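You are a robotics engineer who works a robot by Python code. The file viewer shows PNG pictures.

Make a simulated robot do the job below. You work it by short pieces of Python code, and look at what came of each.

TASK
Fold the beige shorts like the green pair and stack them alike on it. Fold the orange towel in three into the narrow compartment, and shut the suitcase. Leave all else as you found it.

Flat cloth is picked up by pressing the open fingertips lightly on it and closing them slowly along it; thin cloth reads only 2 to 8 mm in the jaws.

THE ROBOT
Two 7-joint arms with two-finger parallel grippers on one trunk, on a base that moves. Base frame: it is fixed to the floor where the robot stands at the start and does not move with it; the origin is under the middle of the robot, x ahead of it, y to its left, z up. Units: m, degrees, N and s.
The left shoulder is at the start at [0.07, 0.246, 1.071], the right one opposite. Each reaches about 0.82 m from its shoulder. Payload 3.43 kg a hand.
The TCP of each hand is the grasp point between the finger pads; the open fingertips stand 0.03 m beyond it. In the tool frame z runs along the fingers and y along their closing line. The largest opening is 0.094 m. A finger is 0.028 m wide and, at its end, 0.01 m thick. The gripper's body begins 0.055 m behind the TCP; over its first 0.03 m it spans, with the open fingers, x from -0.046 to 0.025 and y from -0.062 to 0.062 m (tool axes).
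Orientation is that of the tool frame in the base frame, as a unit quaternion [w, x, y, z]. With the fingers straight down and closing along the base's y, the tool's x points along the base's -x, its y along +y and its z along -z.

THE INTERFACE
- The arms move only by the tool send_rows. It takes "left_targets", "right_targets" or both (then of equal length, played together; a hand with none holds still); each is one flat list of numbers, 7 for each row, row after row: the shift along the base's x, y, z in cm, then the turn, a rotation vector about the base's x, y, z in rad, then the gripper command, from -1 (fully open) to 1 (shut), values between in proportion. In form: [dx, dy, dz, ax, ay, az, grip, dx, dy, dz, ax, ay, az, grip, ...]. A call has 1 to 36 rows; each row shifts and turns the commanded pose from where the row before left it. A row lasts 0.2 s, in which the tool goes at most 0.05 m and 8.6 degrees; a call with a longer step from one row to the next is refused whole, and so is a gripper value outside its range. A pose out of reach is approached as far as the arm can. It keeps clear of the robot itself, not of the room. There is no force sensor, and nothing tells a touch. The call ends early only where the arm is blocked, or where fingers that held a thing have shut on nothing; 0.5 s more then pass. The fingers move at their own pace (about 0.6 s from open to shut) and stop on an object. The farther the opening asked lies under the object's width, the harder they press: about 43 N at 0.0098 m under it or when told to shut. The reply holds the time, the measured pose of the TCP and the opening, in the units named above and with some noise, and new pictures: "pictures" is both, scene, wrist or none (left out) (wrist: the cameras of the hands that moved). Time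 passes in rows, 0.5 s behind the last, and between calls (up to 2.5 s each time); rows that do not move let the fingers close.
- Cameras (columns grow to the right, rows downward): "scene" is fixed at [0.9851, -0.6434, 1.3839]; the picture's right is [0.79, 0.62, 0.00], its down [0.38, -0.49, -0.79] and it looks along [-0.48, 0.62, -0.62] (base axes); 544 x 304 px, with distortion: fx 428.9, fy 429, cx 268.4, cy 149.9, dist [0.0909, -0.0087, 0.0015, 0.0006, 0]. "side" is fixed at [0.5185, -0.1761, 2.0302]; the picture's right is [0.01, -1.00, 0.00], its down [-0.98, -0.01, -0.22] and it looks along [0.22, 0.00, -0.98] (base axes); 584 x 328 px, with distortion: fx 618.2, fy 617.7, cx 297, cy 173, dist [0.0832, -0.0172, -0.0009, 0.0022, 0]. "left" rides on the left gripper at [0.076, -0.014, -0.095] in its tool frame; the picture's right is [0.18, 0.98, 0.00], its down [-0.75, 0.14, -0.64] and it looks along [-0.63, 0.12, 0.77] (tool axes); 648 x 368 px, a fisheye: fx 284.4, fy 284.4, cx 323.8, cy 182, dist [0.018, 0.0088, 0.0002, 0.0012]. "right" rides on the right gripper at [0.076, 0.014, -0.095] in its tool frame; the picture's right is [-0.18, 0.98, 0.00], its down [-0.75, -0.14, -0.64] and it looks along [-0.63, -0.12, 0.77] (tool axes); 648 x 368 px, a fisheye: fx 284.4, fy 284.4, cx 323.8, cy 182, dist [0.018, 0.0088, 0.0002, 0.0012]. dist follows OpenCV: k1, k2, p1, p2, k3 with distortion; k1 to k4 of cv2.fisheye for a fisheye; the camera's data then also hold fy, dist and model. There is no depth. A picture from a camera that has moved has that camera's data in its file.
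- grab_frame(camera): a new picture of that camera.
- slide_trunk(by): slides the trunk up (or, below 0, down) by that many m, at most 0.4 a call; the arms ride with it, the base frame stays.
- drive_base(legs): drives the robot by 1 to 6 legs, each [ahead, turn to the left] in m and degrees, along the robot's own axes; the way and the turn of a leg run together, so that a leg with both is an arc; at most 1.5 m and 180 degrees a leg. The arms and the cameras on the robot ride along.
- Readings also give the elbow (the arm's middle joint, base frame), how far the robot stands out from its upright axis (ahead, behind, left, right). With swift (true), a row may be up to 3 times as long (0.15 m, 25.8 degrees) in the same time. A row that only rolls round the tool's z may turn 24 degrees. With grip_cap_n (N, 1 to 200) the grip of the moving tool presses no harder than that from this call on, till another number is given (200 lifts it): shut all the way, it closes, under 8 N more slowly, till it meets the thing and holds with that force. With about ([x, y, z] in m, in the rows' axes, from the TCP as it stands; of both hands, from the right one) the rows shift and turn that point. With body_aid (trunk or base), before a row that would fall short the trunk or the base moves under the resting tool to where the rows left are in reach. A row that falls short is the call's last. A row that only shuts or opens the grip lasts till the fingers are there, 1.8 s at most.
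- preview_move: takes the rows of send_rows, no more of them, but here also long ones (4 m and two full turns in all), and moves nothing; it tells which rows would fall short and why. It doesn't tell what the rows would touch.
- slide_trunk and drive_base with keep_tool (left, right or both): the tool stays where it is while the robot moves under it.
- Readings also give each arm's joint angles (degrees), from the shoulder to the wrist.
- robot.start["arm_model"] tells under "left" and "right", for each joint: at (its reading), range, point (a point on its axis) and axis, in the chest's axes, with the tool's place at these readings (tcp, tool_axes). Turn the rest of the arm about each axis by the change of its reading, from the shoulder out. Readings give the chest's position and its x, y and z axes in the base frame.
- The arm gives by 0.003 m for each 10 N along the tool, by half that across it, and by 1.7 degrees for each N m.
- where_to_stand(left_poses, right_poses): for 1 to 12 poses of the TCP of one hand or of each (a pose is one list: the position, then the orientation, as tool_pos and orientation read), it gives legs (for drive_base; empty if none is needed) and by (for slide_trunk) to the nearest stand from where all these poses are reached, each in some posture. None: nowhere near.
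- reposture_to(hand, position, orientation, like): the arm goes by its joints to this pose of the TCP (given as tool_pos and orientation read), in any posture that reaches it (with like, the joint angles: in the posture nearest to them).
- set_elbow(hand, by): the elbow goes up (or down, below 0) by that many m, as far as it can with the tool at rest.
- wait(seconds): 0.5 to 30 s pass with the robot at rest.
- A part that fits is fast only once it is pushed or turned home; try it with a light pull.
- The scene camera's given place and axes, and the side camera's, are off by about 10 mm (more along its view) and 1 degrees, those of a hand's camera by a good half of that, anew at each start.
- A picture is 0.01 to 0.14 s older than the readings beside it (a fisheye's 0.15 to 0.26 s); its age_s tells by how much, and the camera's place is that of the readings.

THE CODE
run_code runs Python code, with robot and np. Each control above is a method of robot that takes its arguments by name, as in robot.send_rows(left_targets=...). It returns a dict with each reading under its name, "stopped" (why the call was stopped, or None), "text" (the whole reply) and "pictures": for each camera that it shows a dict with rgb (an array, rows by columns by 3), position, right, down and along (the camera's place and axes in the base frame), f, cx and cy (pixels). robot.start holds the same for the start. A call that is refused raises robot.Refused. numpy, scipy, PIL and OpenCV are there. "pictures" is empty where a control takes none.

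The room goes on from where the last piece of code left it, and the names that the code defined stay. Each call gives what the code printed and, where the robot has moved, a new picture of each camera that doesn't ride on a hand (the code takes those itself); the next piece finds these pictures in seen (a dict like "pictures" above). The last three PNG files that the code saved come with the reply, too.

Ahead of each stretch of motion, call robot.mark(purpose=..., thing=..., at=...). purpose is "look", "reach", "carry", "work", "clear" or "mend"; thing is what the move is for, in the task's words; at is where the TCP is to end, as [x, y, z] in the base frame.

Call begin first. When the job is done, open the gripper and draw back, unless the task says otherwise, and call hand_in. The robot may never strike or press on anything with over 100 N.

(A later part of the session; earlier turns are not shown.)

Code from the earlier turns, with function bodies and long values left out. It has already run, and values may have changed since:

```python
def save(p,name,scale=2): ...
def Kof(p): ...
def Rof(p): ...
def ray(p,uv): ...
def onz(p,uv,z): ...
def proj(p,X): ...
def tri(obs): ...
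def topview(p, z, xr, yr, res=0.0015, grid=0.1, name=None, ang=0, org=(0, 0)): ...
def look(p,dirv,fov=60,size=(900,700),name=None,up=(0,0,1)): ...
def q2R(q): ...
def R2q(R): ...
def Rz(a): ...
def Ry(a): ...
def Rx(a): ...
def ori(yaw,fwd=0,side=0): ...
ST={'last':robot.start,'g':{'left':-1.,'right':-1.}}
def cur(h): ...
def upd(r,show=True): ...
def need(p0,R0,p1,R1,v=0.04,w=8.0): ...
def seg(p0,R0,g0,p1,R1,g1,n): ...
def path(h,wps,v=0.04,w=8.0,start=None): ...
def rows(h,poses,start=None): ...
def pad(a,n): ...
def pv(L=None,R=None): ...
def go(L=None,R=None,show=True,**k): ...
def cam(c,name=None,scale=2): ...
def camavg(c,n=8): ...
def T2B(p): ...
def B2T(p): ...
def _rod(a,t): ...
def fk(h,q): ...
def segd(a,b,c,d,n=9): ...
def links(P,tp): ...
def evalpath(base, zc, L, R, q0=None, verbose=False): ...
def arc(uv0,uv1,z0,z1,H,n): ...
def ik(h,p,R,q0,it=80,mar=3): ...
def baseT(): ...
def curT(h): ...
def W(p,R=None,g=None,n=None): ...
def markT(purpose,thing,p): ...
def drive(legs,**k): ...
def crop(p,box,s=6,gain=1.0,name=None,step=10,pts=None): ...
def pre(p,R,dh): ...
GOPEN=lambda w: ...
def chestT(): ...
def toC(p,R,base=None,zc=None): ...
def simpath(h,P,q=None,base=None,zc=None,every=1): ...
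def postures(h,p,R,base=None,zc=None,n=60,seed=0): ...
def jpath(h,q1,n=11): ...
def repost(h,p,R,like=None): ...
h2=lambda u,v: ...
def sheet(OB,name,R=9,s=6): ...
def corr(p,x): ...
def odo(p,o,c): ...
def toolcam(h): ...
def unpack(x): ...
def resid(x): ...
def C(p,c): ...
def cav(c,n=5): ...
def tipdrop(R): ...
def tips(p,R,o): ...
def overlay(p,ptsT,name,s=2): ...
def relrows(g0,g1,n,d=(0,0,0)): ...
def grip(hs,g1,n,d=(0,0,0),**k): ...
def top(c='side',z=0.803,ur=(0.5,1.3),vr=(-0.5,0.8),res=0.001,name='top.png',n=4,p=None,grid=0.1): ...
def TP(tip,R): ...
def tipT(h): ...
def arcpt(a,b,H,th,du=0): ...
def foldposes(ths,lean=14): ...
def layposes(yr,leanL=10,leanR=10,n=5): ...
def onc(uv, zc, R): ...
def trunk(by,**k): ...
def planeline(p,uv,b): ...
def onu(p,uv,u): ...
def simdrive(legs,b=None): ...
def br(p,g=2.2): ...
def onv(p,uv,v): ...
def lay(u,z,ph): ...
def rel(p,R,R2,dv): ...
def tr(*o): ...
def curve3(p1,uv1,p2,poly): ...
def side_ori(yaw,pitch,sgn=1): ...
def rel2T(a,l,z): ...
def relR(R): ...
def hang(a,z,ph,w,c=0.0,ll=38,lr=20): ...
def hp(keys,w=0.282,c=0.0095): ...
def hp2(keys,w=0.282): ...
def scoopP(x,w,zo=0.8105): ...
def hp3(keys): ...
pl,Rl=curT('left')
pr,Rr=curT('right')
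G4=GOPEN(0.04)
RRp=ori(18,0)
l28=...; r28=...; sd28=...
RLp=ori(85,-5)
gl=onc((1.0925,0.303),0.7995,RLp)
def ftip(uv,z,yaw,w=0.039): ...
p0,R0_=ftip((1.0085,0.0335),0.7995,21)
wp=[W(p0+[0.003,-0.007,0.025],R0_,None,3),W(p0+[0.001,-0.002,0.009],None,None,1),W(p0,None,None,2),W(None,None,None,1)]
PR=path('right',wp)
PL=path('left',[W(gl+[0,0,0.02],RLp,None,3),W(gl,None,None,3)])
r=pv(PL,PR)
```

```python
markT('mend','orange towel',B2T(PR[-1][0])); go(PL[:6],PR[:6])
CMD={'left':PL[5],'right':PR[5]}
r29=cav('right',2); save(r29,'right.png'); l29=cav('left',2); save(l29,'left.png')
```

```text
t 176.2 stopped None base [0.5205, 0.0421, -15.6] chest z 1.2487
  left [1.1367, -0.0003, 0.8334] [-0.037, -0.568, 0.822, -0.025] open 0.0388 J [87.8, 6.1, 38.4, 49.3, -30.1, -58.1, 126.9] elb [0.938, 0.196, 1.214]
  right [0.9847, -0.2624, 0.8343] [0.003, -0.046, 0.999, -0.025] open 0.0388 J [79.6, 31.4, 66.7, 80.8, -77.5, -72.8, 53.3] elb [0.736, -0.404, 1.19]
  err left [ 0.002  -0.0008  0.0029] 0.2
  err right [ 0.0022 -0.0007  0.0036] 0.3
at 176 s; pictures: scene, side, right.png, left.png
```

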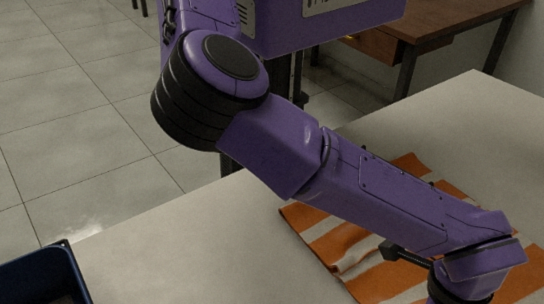

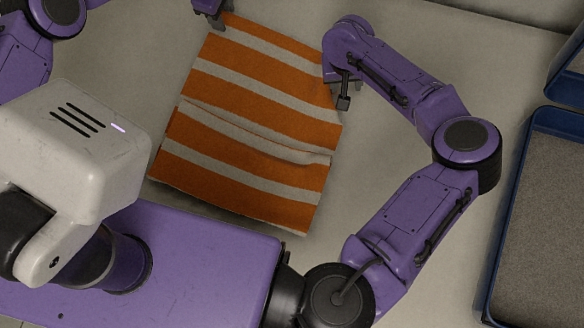

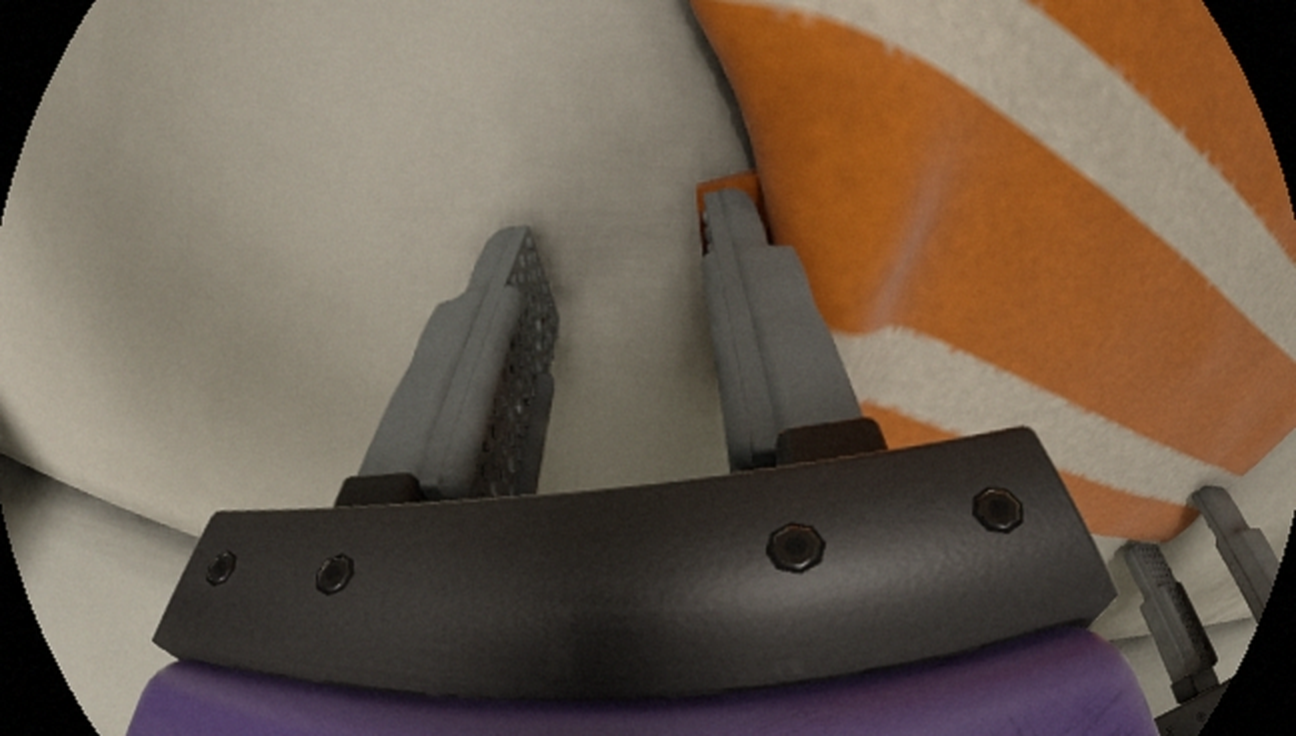

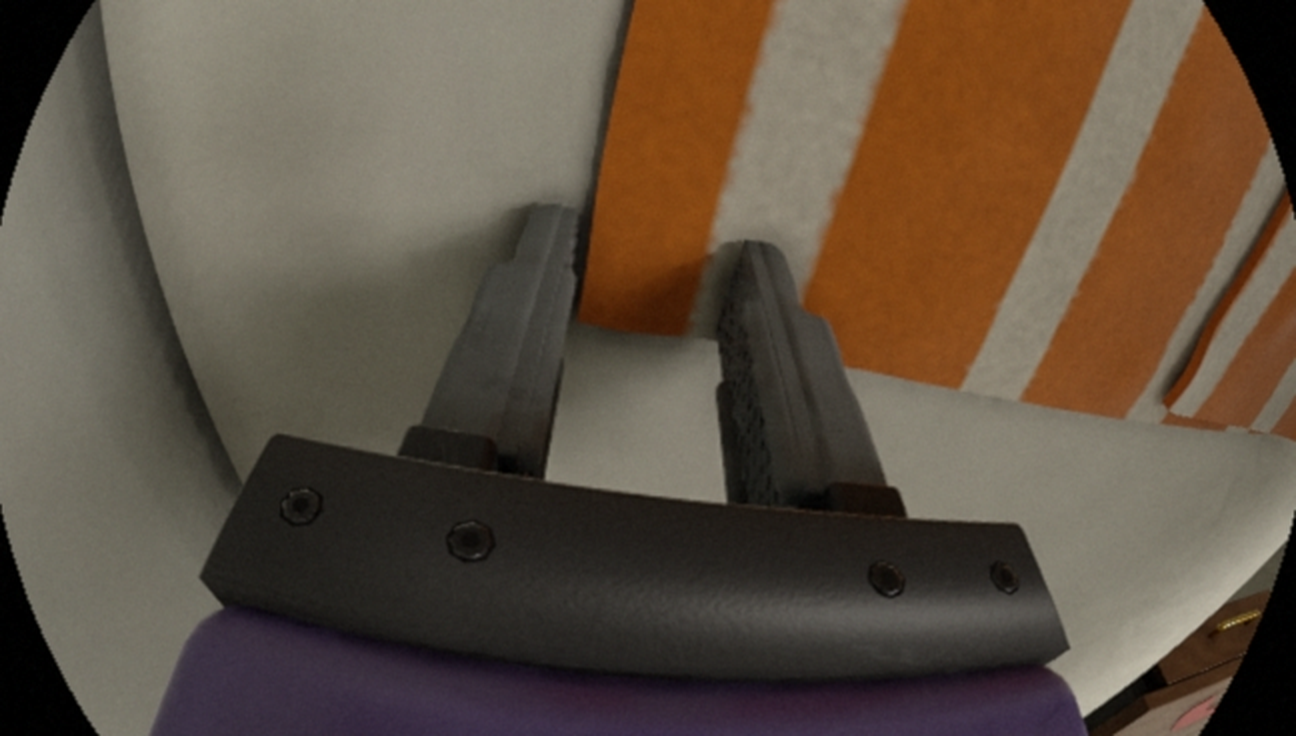

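```python
def goC(L=None,R=None,sL=None,sR=None,**k):
    n=max(len(L or []),len(R or [])); kw={}
    if L: L=pad(L,n); kw['left_targets']=rows('left',L,sL)
    if R: R=pad(R,n); kw['right_targets']=rows('right',R,sR)
    r=robot.send_rows(**kw,**k); upd(r)
    for h,a in(('left',L),('right',R)):
        if a: ST['g'][h]=a[-1][2]; CMD[h]=a[-1]; print('  err',h,B2T(cur(h)[0]-a[-1][0]))
    if r['stopped']: print('STOP',r['text'])
    return r
goC(R=PR[7:],sR=CMD['right'])
r29=cav('right',2); save(r29,'right.png'); sd29=top(ur=(0.6,1.15),vr=(-0.1,0.45),res=0.0007,grid=0.05)
```

```text
t 178.3 stopped None base [0.5205, 0.0421, -15.6] chest z 1.2471
  left [1.1366, -0.0003, 0.8334] [-0.036, -0.568, 0.822, -0.024] open 0.0384 J [88.0, 6.0, 38.3, 49.3, -30.0, -58.4, 127.3] elb [0.938, 0.196, 1.214]
  right [1.0405, -0.2969, 0.834] [0.011, -0.555, 0.831, -0.018] open 0.0391 J [74.4, 26.9, 75.5, 62.8, -74.2, -74.3, -23.1] elb [0.746, -0.384, 1.167]
  err right [0.0003 0.0009 0.0033]
at 178 s; pictures: scene, side, right.png, top.png
```

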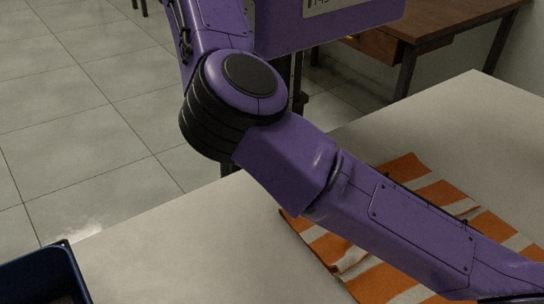

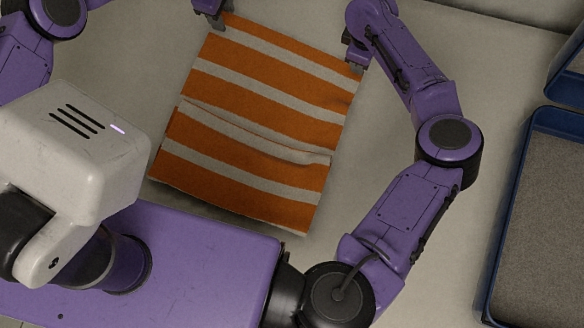

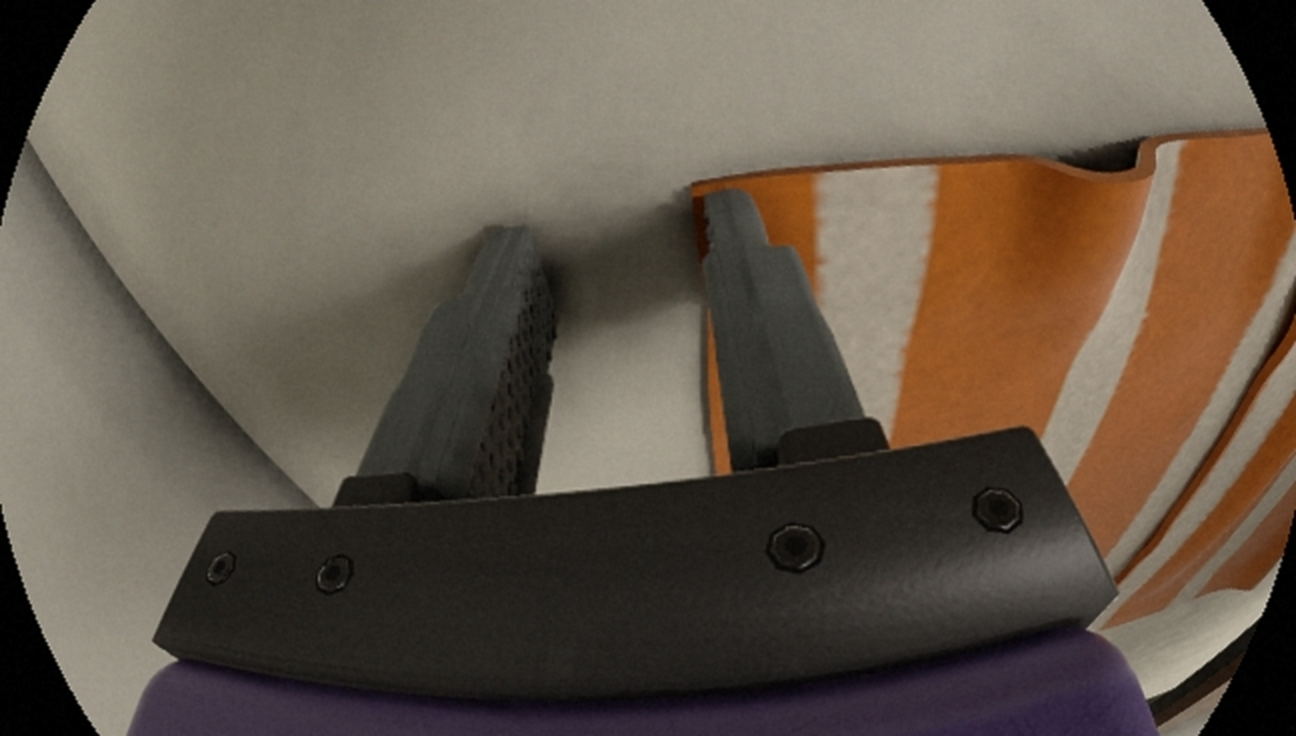

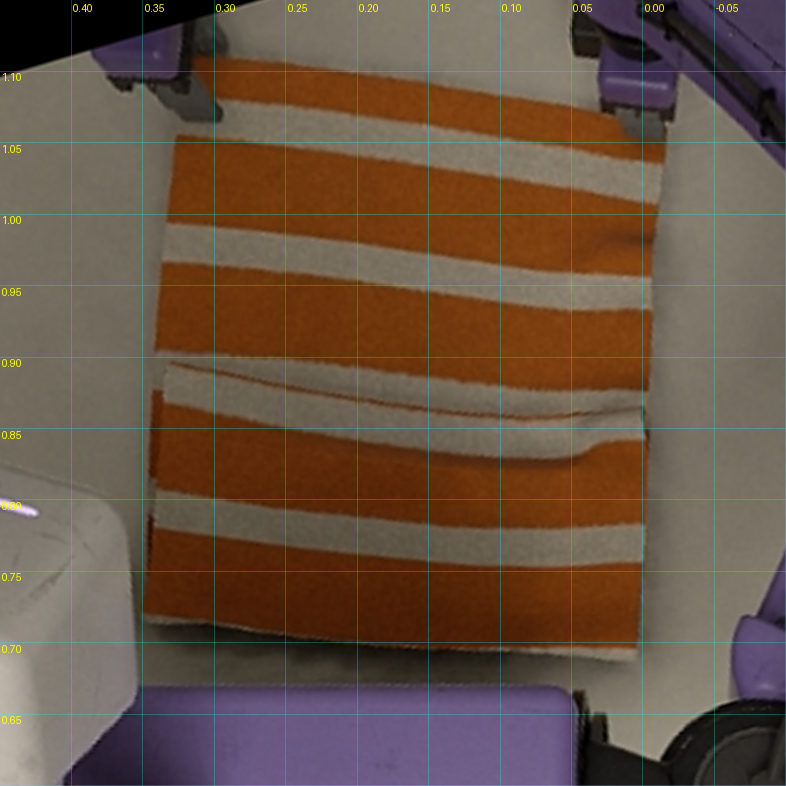

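```python
print(B2T(onz(r29,[h2(692,183),h2(712,470),h2(815,175)],0.804)))
RRp=ori(83,4); gr=onc((1.050,0.0015),0.799,RRp); pc=B2T(CMD['right'][0])
PR=path('right',[W(pc+[0,0,0.011],None,None,1),W(gr+[0,0,0.011],RRp,None,2),W(gr,None,None,2)],start=CMD['right'])
markT('reach','orange towel',gr); goC(R=PR,sR=CMD['right'])
r29=cav('right',1); save(r29,'a.png',1)
markT('work','orange towel',gr)
r=robot.send_rows(left_targets=relrows(ST['g']['left'],1,6,(0.003,0,0)),right_targets=relrows(ST['g']['right'],1,6,(0.003,0,0))); upd(r); ST['g']={'left':1.,'right':1.}
for h in CMD: CMD[h]=(CMD[h][0]+T2B([0.003,0,0]),CMD[h][1],1.)
r30=cav('right',2); save(r30,'right.png'); l30=cav('left',2); save(l30,'left.png')
```

```text
[[ 1.0626 -0.021   0.804 ]
 [ 1.081   0.0751  0.804 ]
 [ 1.0357 -0.0161  0.804 ]]
t 179.7 stopped None base [0.5205, 0.0421, -15.6] chest z 1.2473
  left [1.1367, -0.0004, 0.8333] [-0.037, -0.568, 0.822, -0.023] open 0.0384 J [88.0, 6.0, 38.3, 49.3, -30.0, -58.5, 127.3] elb [0.938, 0.196, 1.214]
  right [1.0119, -0.2839, 0.8334] [0.027, -0.555, 0.831, 0.02] open 0.0388 J [75.1, 32.1, 74.2, 71.6, -72.2, -71.9, -22.1] elb [0.73, -0.4051, 1.173]
  err right [ 0.0012 -0.0007  0.0036]
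t 186.9 stopped None base [0.5205, 0.0421, -15.6] chest z 1.2474
  left [1.138, -0.0004, 0.8334] [-0.036, -0.572, 0.819, -0.025] open 0.0046 J [87.7, 5.8, 38.3, 48.5, -29.7, -58.5, 127.3] elb [0.938, 0.195, 1.213]
  right [1.0148, -0.2838, 0.8338] [0.027, -0.556, 0.831, 0.02] open 0.008 J [74.3, 31.7, 75.6, 70.4, -72.4, -72.7, -22.6] elb [0.731, -0.403, 1.169]
at 187 s; pictures: scene, side, a.png, right.png, left.png
```

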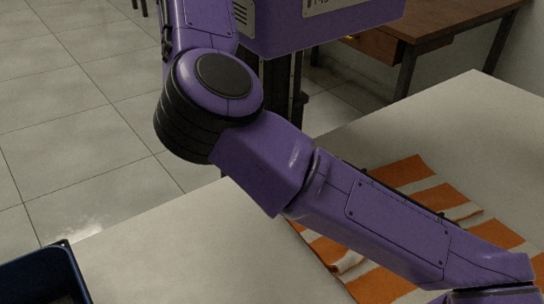

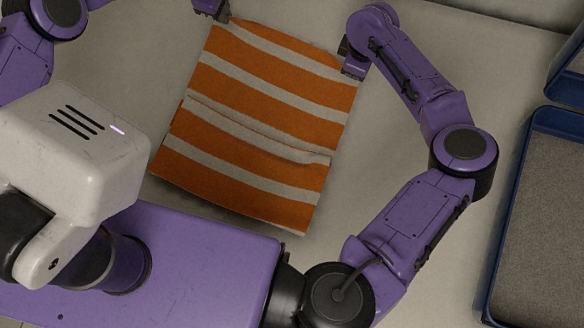

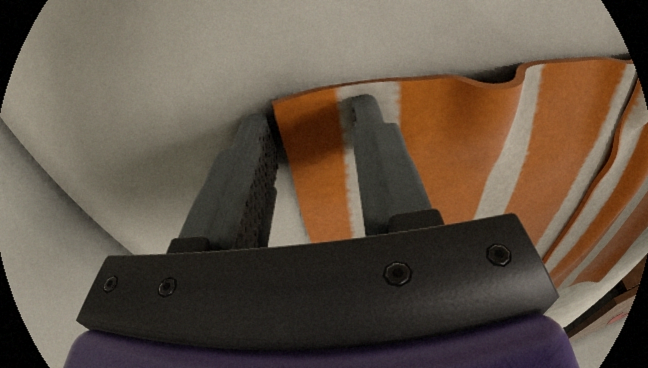

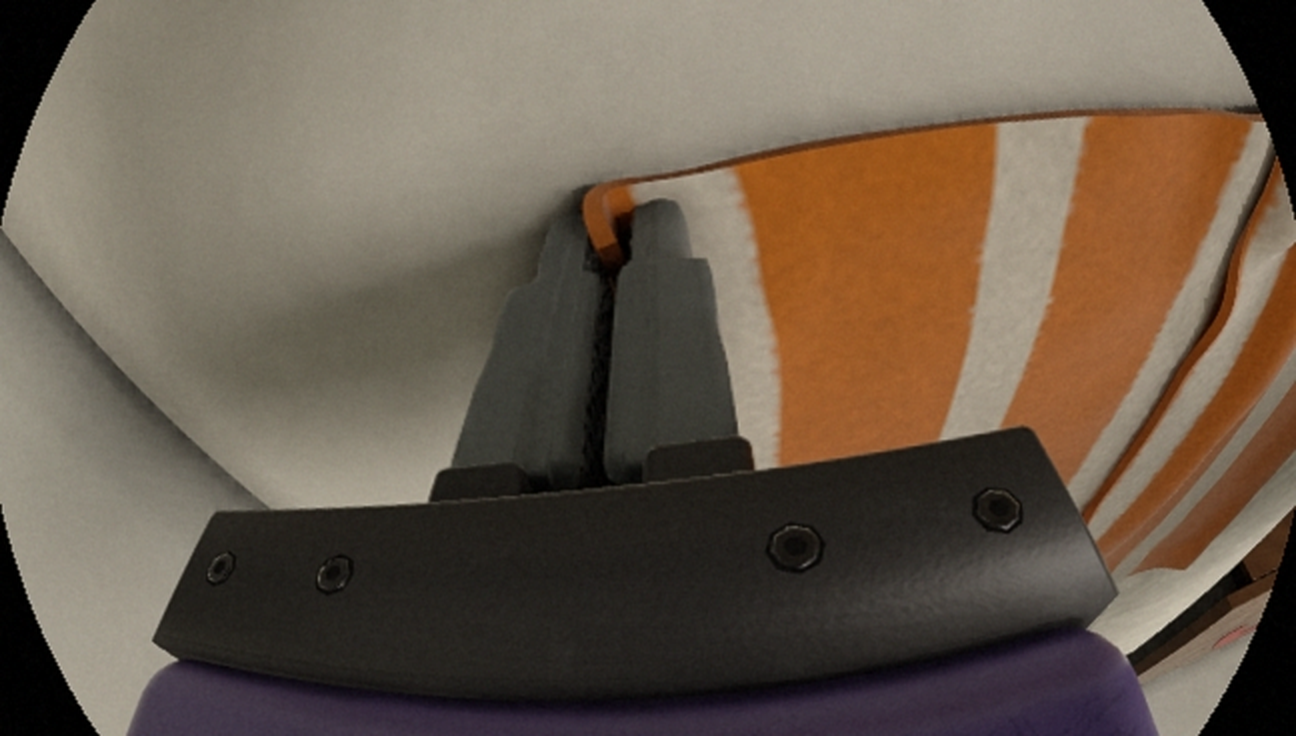

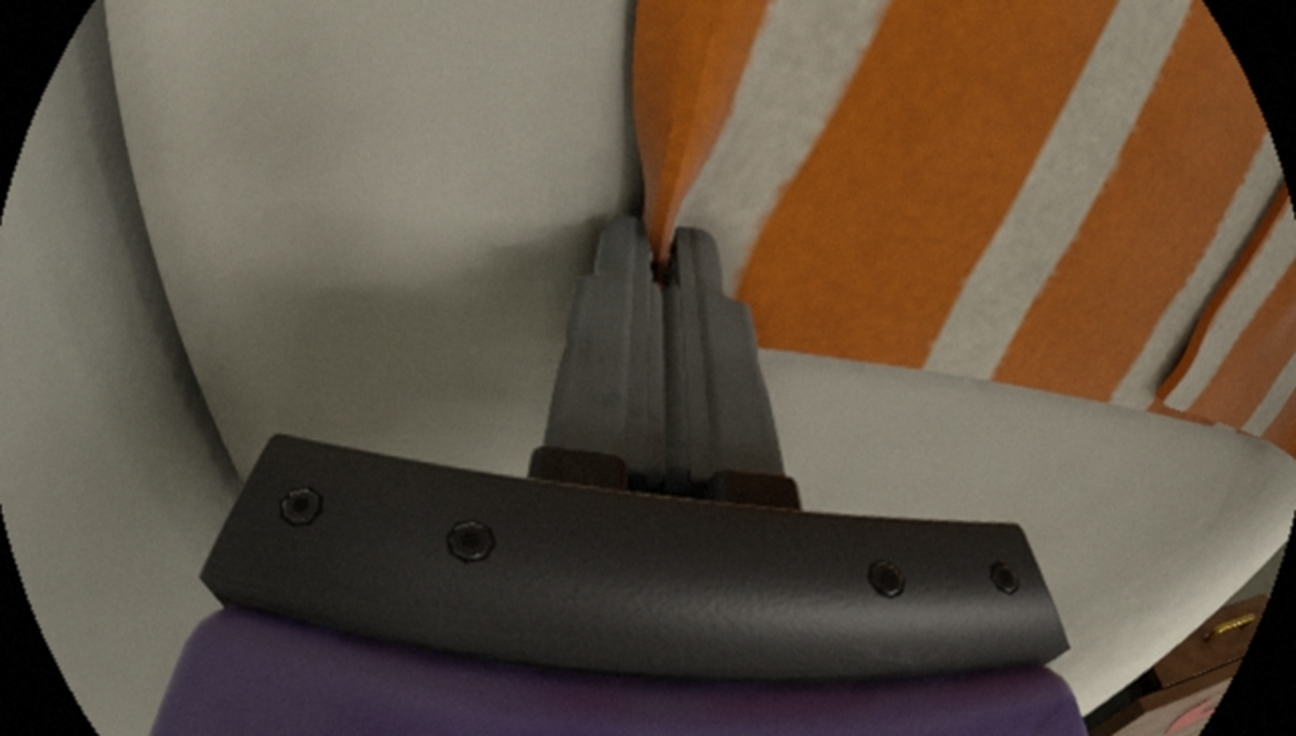

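```python
sd30=top(ur=(0.6,1.15),vr=(-0.1,0.45),res=0.0007,grid=0.05)
PL=path('left',[W(B2T(CMD['left'][0])+[0,0,0.005],None,None,2),W(B2T(CMD['left'][0])+[-0.008,0,0.035],None,None,2)],start=CMD['left'])
PR=path('right',[W(B2T(CMD['right'][0])+[0,0,0.005],None,None,2),W(B2T(CMD['right'][0])+[-0.008,0,0.035],None,None,2)],start=CMD['right'])
goC(PL,PR,CMD['left'],CMD['right'])
r30=cav('right',2); save(r30,'right.png'); print(tipT('left'),tipT('right'))
```

```text
t 188.8 stopped None base [0.5204, 0.0421, -15.6] chest z 1.2487
  left [1.132, 0.0012, 0.8643] [-0.038, -0.568, 0.822, -0.025] open 0.0042 J [94.1, 9.2, 38.8, 58.2, -32.2, -57.9, 130.7] elb [0.943, 0.211, 1.246]
  right [1.0085, -0.2819, 0.8635] [0.026, -0.557, 0.83, 0.021] open 0.0027 J [78.3, 35.1, 74.5, 77.5, -71.2, -74.9, -18.8] elb [0.723, -0.417, 1.19]
  err left [ 0.0022 -0.     -0.0012]
  err right [ 0.0024  0.0003 -0.0013]
[1.0897 0.3029 0.8344] [1.0472 0.0017 0.8336]
at 189 s; pictures: scene, side, top.png, right.png
```

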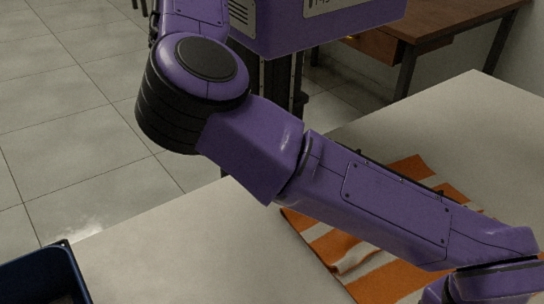

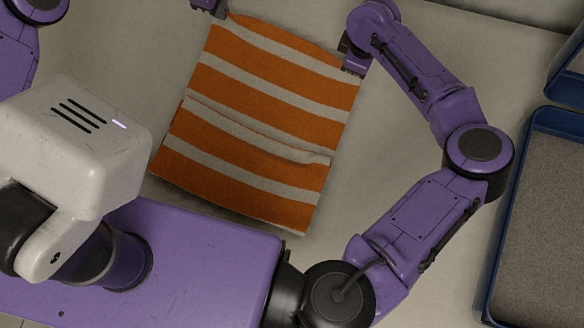

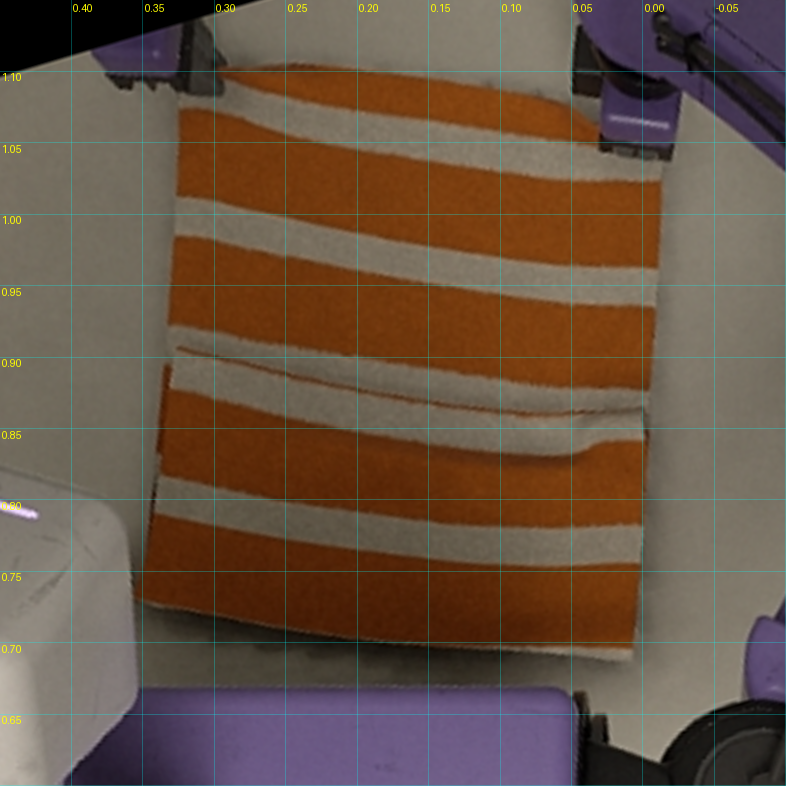

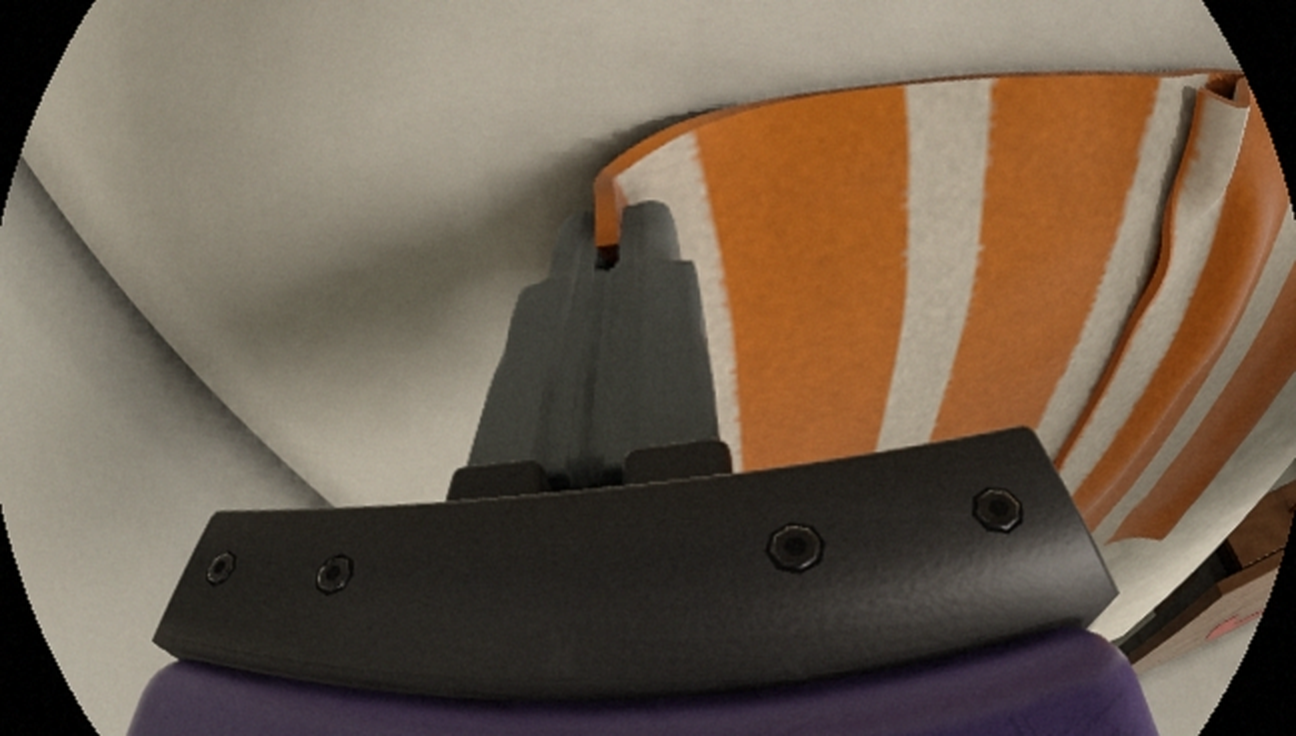

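```python
def fp(keys):
    L=[];R=[]
    for tl,trr,ph,n in keys:
        Rl=Rz(-6)*Ry(-ph)*ori(90,-8); Rr=Rz(-6)*Ry(-ph)*ori(90,6)
        L.append(W(TP(tl,Rl),Rl,None,n)); R.append(W(TP(trr,Rr),Rr,None,n))
    return path('left',L),path('right',R)
PL,PR=fp([([1.06,0.307,0.89],[1.016,0.006,0.893],10,3),([1.005,0.316,0.928],[0.959,0.015,0.935],25,3)])
r=pv(PL,PR)
if 'every row' in r['text']:
    markT('work','orange towel',[0.75,0.329,0.845]); go(PL,PR,show=False); drive([[-0.155,0]]); print(tipT('left'),tipT('right'))
    sd31=top(ur=(0.6,1.15),vr=(-0.1,0.45),res=0.0007,grid=0.05)
```

```text
rows 6 every row is in reach
t 193.7 stopped None base [0.3703, 0.0862, -15.7] chest z 1.2472
  left [0.8923, 0.0829, 0.9544] [0.067, -0.536, 0.814, -0.215] open 0.0042 J [136.8, -14.5, 5.7, 116.3, -58.3, 14.3, 150.9] elb [0.691, 0.174, 1.431]
  right [0.7637, -0.2012, 0.961] [0.164, -0.555, 0.801, -0.152] open 0.0027 J [85.8, 58.5, 72.7, 128.4, -108.8, -77.7, 17.9] elb [0.479, -0.441, 1.226]
baseT [ 0.3335  0.1826 -0.1   ] stands [0.53, 0.27, 0.31, 0.55]
[0.8492 0.3145 0.9274] [0.8026 0.0133 0.934 ]
at 194 s; pictures: scene, side, top.png
```

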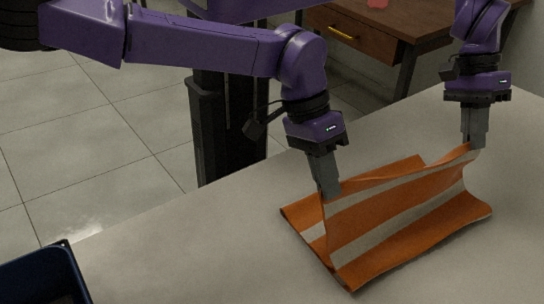

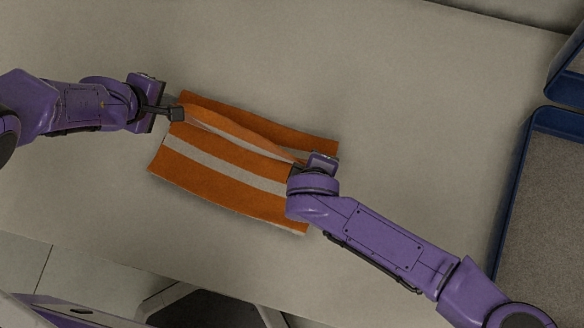

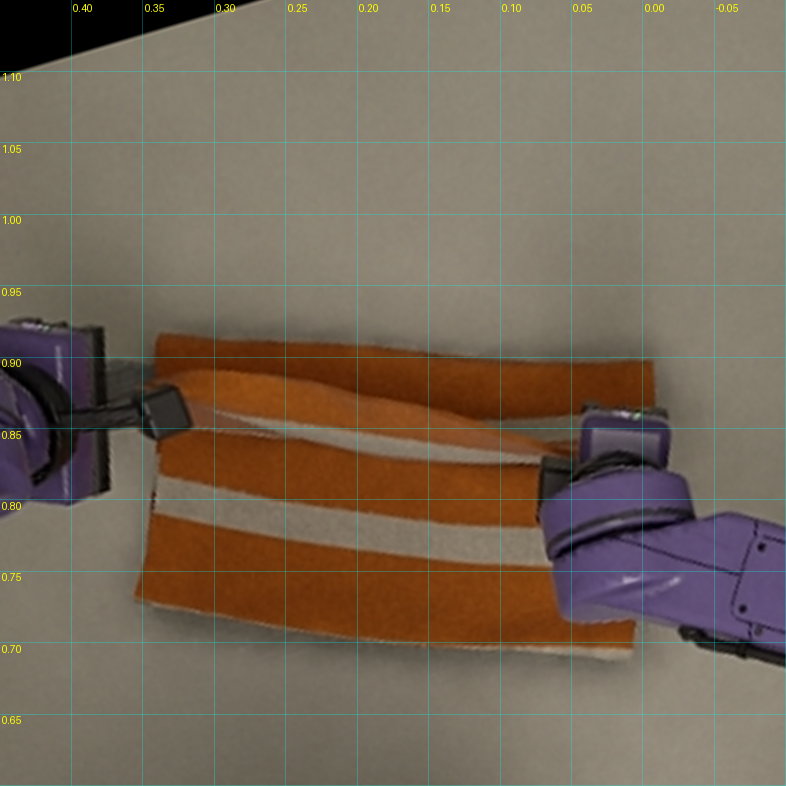

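```python
import inspect
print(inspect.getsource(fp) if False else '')
for h in ('left','right'):
    print(h, tipT(h), curT(h)[0])
print(baseT())
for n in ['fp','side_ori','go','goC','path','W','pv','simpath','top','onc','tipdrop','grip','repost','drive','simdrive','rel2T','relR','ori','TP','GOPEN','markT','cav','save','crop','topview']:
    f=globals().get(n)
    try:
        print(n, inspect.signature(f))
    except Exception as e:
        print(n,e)
p=cav('scene',3); save(p,'scene.png')
top()
```

```text
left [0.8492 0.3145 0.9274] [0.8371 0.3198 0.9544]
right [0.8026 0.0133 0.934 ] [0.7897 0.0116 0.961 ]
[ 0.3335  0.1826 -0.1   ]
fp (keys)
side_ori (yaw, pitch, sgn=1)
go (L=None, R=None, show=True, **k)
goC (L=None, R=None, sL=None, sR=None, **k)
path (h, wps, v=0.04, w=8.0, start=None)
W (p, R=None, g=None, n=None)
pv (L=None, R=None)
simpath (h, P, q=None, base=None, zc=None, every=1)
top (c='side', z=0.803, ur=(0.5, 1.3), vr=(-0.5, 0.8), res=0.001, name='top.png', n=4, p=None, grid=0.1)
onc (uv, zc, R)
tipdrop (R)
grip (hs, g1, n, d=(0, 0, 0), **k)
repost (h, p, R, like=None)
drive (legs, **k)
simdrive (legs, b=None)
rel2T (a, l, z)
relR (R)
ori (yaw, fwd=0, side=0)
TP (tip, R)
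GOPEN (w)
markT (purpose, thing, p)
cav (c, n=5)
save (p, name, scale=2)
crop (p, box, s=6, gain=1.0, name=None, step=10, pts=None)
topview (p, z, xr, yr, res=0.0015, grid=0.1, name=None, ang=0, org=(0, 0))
at 194 s; pictures: scene.png, top.png
```

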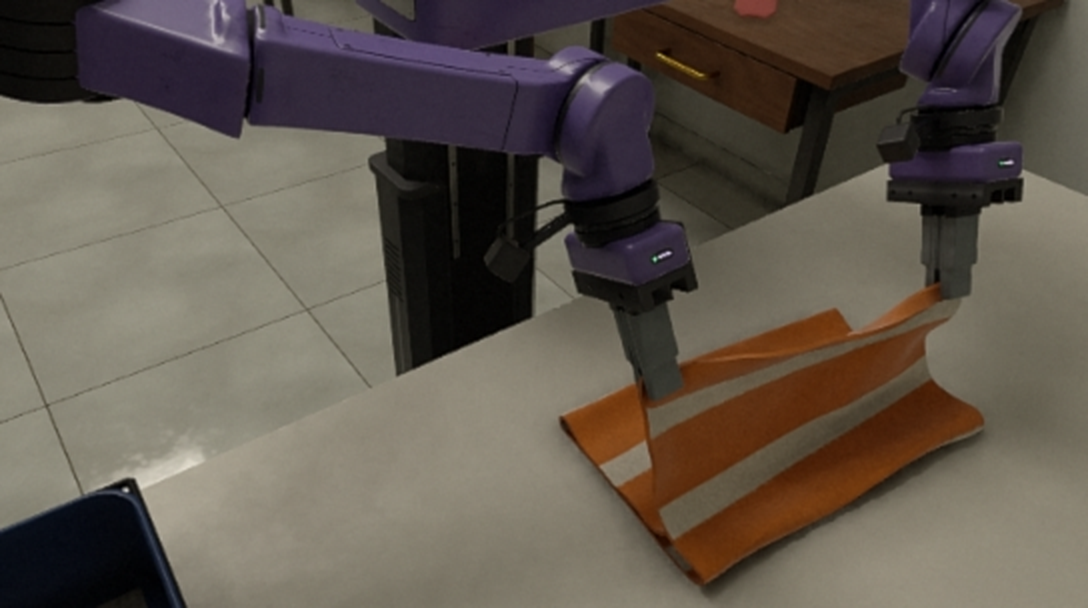

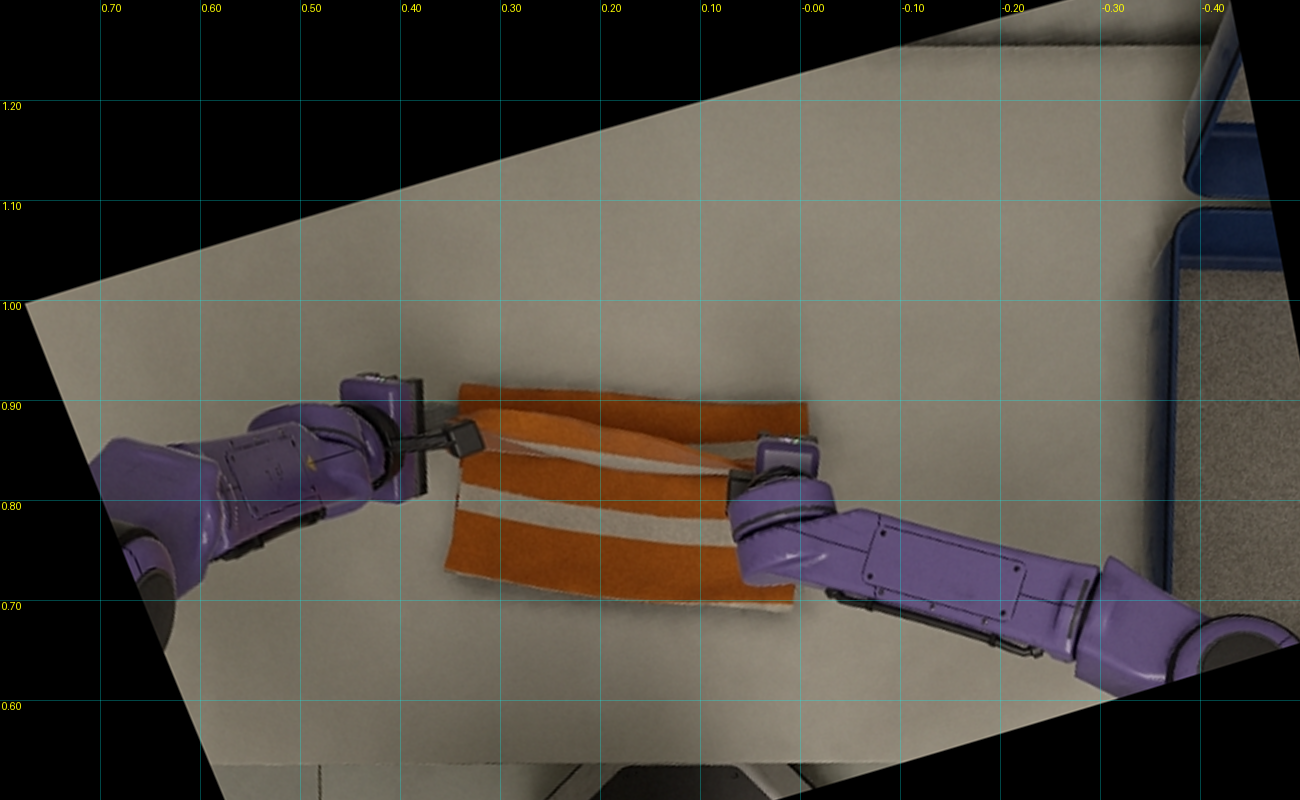

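```python
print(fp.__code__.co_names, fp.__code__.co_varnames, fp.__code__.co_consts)
for h in ('left','right'):
    print(h, np.round(curT(h)[1],3))
for ph1,ph2 in [(35,45),(30,35),(25,25)]:
    out=fp([((0.80,0.323,0.878),(0.755,0.022,0.882),ph1,3),((0.768,0.329,0.828),(0.719,0.028,0.828),ph2,3)])
    print(type(out),len(out))
    L,R=out
    r=pv(L,R)
    print(r['text'][:400])
    print(L[-1])
```

```text
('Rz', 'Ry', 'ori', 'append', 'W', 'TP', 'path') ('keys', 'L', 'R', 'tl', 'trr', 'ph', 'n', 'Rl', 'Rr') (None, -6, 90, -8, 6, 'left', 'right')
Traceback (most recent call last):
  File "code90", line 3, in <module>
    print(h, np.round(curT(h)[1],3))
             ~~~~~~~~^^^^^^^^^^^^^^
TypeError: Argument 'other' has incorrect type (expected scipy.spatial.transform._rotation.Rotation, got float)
at 194 s; pictures: none, as the robot has not moved
```

```python
for h in ('left','right'):
    print(h, np.round(curT(h)[1].as_matrix(),3))
for ph1,ph2 in [(35,45),(30,35),(25,25)]:
    out=fp([((0.80,0.323,0.878),(0.755,0.022,0.882),ph1,3),((0.768,0.329,0.828),(0.719,0.028,0.828),ph2,3)])
    print(type(out),len(out))
    L,R=out
    r=pv(L,R)
    print(r['text'][:400])
    print(L[-1])
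    print(simpath('left',L)); print(simpath('right',R))
```

```text
left [[-0.159 -0.902  0.402]
 [-0.98   0.094 -0.177]
 [ 0.121 -0.422 -0.899]]
right [[-0.065 -0.899  0.432]
 [-0.993  0.099  0.057]
 [-0.094 -0.426 -0.9  ]]
<class 'tuple'> 2
rows 6 every row is in reach
every row is in reach
(array([0.8102, 0.122 , 0.849 ]), Rotation.from_matrix(array([[-0.456 , -0.6575,  0.5998],
                            [-0.8845,  0.2603, -0.3872],
                            [ 0.0984, -0.7071, -0.7002]])), np.float64(1.0))
0 0.0 [135. -20.   3. 120. -43.  24. 134.] elb [0.28 0.15 0.17]
1 0.0 [131. -20.   4. 123. -30.  33. 116.] elb [0.29 0.15 0.16]
2 0.0 [127. -20.   4. 126. -24.  43. 104.] elb [0.3  0.15 0.14]
3 0.0 [122. -20.   4. 126. -22.  53.  96.] elb [0.32 0.15 0.12]
4 0.0 [116. -20.   3. 126. -21.  63.  90.] elb [0.33 0.15 0.09]
5 0.0 [110. -20.   2. 125. -22.  73.  84.] elb [0.34 0.15 0.06]
[109.5843 -19.9632   1.9581 124.561  -21.9841  72.572   83.6575]
0 0.0 [  83.   58.   71.  130. -119.  -77.   23.] elb [ 0.24 -0.48 -0.03]
1 0.0 [  79.   58.   68.  133. -128.  -79.   29.] elb [ 0.24 -0.48 -0.05]
2 0.0 [  75.   57.   66.  134. -138.  -81.   35.] elb [ 0.24 -0.48 -0.06]
3 0.0 [  70.   56.   63.  133. -147.  -83.   41.] elb [ 0.24 -0.47 -0.07]
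4 0.0 [  66.   54.   61.  132. -156.  -86.   46.] elb [ 0.24 -0.47 -0.09]
5 0.0 [  67.   49.   53.  130. -161.  -90.   56.] elb [ 0.25 -0.45 -0.1 ]
[  67.2567   49.3263   53.3954  129.8876 -161.      -90.4206   55.6403]
<class 'tuple'> 2
rows 6 every row is in reach
every row is in reach
(array([0.8139, 0.1205, 0.8523]), Rotation.from_matrix(array([[-0.4388, -0.7616,  0.4769],
                            [-0.8913,  0.3015, -0.3385],
                            [ 0.114 , -0.5736, -0.8112]])), np.float64(1.0))
0 0.0 [135. -20.   3. 119. -48.  23. 140.] elb [0.28 0.15 0.17]
1 0.0 [132. -20.   4. 122. -36.  28. 125.] elb [0.29 0.15 0.16]
2 0.0 [129. -20.   4. 124. -29.  35. 114.] elb [0.3  0.15 0.15]
3 0.0 [125. -20.   3. 124. -25.  41. 107.] elb [0.31 0.15 0.13]
4 0.0 [121. -20.   3. 125. -23.  47. 101.] elb [0.32 0.15 0.11]
5 0.0 [116. -20.   2. 124. -22.  54.  96.] elb [0.33 0.15 0.09]
[115.8209 -19.9165   2.4013 124.1709 -21.8532  53.7171  95.5865]
0 0.0 [  83.   58.   71.  130. -116.  -77.   21.] elb [ 0.24 -0.48 -0.03]
1 0.0 [  80.   58.   69.  132. -123.  -78.   26.] elb [ 0.24 -0.48 -0.04]
2 0.0 [  77.   58.   67.  133. -130.  -79.   30.] elb [ 0.24 -0.48 -0.05]
3 0.0 [  73.   57.   65.  133. -137.  -79.   35.] elb [ 0.24 -0.47 -0.06]
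4 0.0 [  70.   55.   63.  132. -144.  -81.   39.] elb [ 0.24 -0.47 -0.08]
5 0.0 [  66.   54.   62.  131. -150.  -82.   43.] elb [ 0.24 -0.46 -0.09]
[  66.1321   53.685    61.7421  130.8107 -149.7285  -82.0452   42.6446]
<class 'tuple'> 2
rows 6 every row is in reach
every row is in reach
(array([0.818 , 0.1189, 0.8549]), Rotation.from_matrix(array([[-0.4192, -0.8427,  0.3379],
                            [-0.8991,  0.3336, -0.2835],
                            [ 0.1261, -0.4226, -0.8975]])), np.float64(1.0))
0 0.0 [135. -20.   3. 118. -55.  21. 148.] elb [0.28 0.15 0.17]
1 0.0 [133. -20.   3. 120. -46.  24. 137.] elb [0.29 0.15 0.16]
2 0.0 [130. -20.   3. 122. -39.  27. 128.] elb [0.3  0.15 0.15]
3 0.0 [127. -20.   3. 122. -34.  30. 122.] elb [0.3  0.15 0.14]
4 0.0 [124. -20.   2. 122. -31.  33. 117.] elb [0.31 0.15 0.13]
5 0.0 [120. -20.   2. 121. -29.  36. 113.] elb [0.32 0.15 0.11]
[120.0441 -20.       2.0419 121.4532 -28.5415  35.9062 112.5243]
0 0.0 [  84.   58.   71.  129. -113.  -77.   20.] elb [ 0.24 -0.48 -0.03]
1 0.0 [  81.   58.   70.  130. -117.  -77.   23.] elb [ 0.24 -0.48 -0.04]
2 0.0 [  79.   57.   68.  131. -122.  -77.   26.] elb [ 0.24 -0.48 -0.05]
3 0.0 [  76.   57.   67.  131. -126.  -76.   28.] elb [ 0.24 -0.47 -0.06]
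4 0.0 [  73.   56.   65.  130. -130.  -76.   31.] elb [ 0.24 -0.47 -0.07]
5 0.0 [  71.   54.   64.  129. -135.  -76.   33.] elb [ 0.24 -0.47 -0.08]
[  70.5628   54.4343   63.9881  129.4151 -134.5413  -75.8611   33.0461]
at 194 s; pictures: scene, side
```

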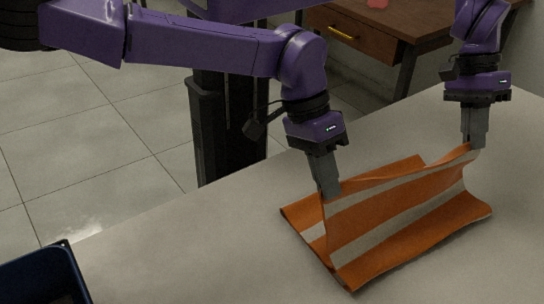

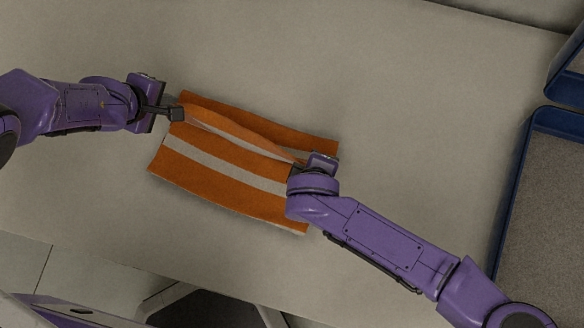

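```python
L,R=fp([((0.803,0.322,0.882),(0.757,0.021,0.886),33,3),((0.768,0.329,0.830),(0.719,0.028,0.830),41,3)])
print(pv(L,R)['text'][:200])
markT('work','orange towel',(0.75,0.33,0.852))
r=go(L,R)
p=cav('scene',3); save(p,'scene.png')
top()
```

```text
rows 6 every row is in reach
every row is in reach
t 197.3 stopped None base [0.3703, 0.0862, -15.7] chest z 1.2467
  left [0.8119, 0.1228, 0.8525] [0.143, -0.505, 0.786, -0.326] open 0.0042 J [111.2, -3.1, 8.5, 125.5, -20.9, 64.4, 70.0] elb [0.771, 0.21, 1.324]
  right [0.6814, -0.1609, 0.8539] [0.236, -0.541, 0.764, -0.261] open 0.0027 J [63.4, 52.9, 60.4, 131.5, -157.1, -87.5, 48.2] elb [0.478, -0.423, 1.146]
  err left [0.0003 0.0014 0.0001] 0.1
  err right [0.0007 0.0012 0.0014] 0.2
at 197 s; pictures: scene, side, scene.png, top.png
```

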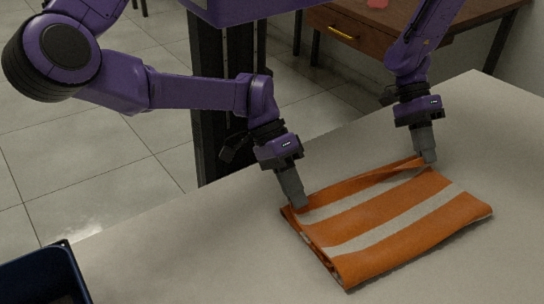

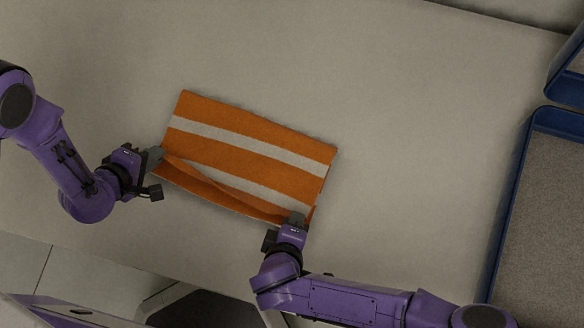

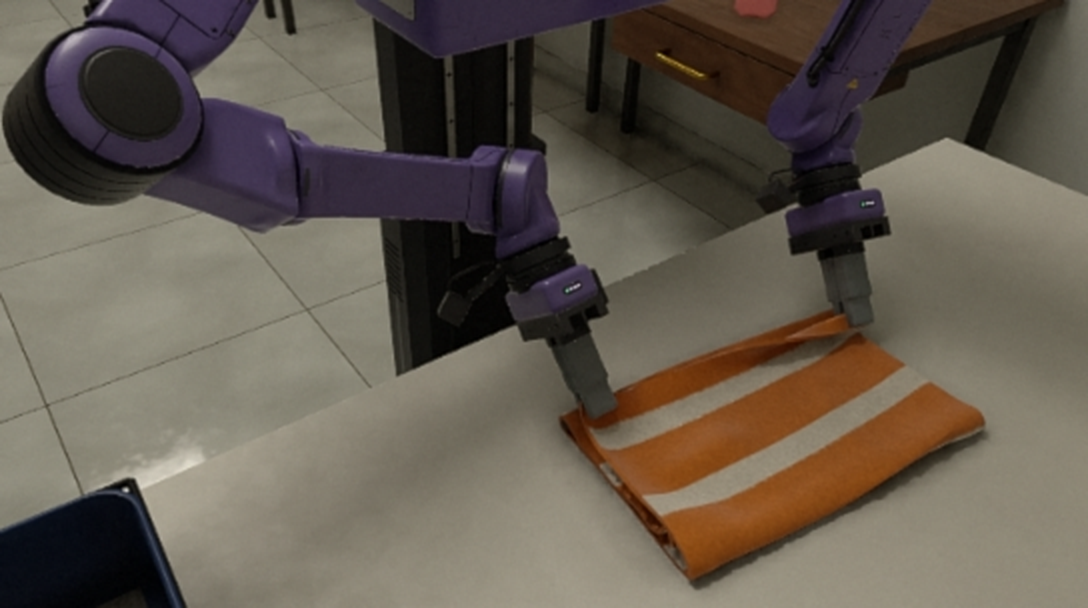

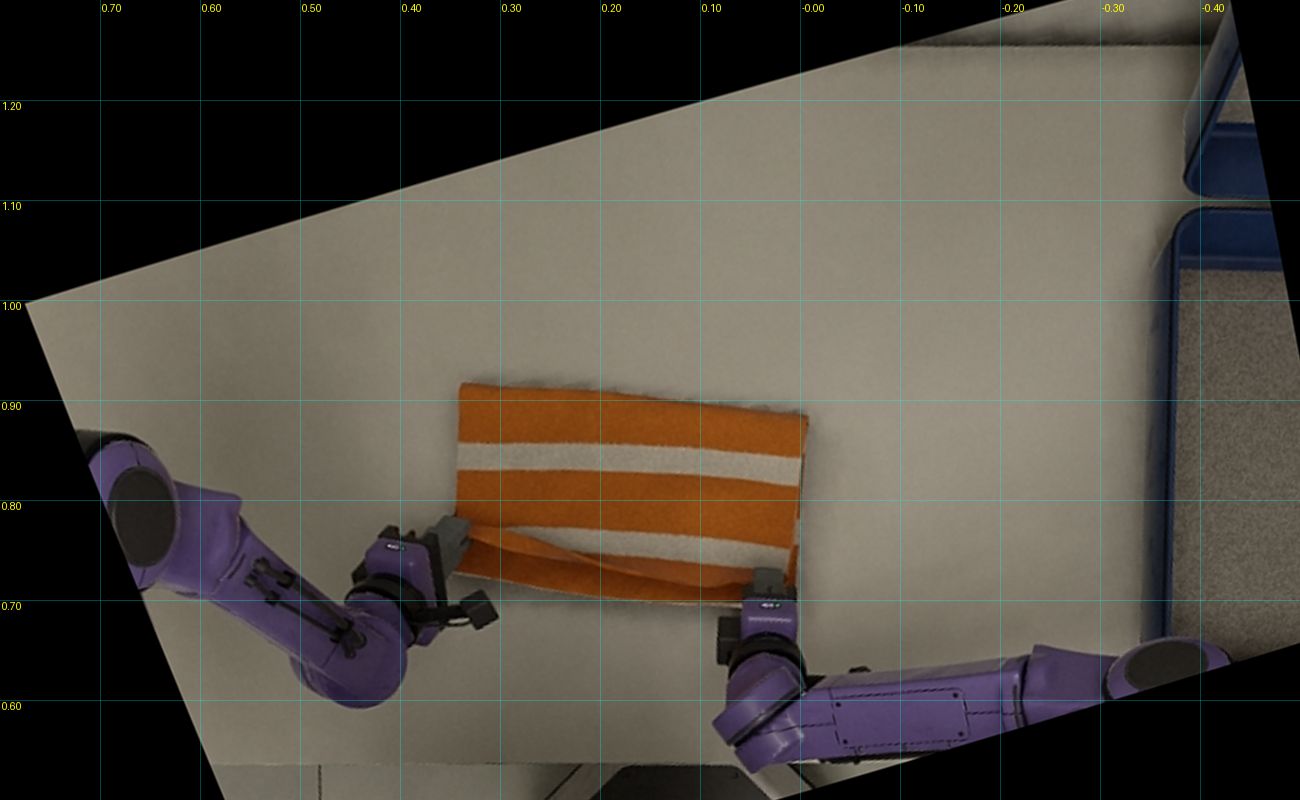

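```python
pl=cav('left',3); save(pl,'l.png'); pr=cav('right',3); save(pr,'r.png')
p=cav('scene',6); crop(p,(260,130,510,304),5,1.3,'c.png')
```

```text
at 197 s; pictures: l.png, r.png, c.png
```

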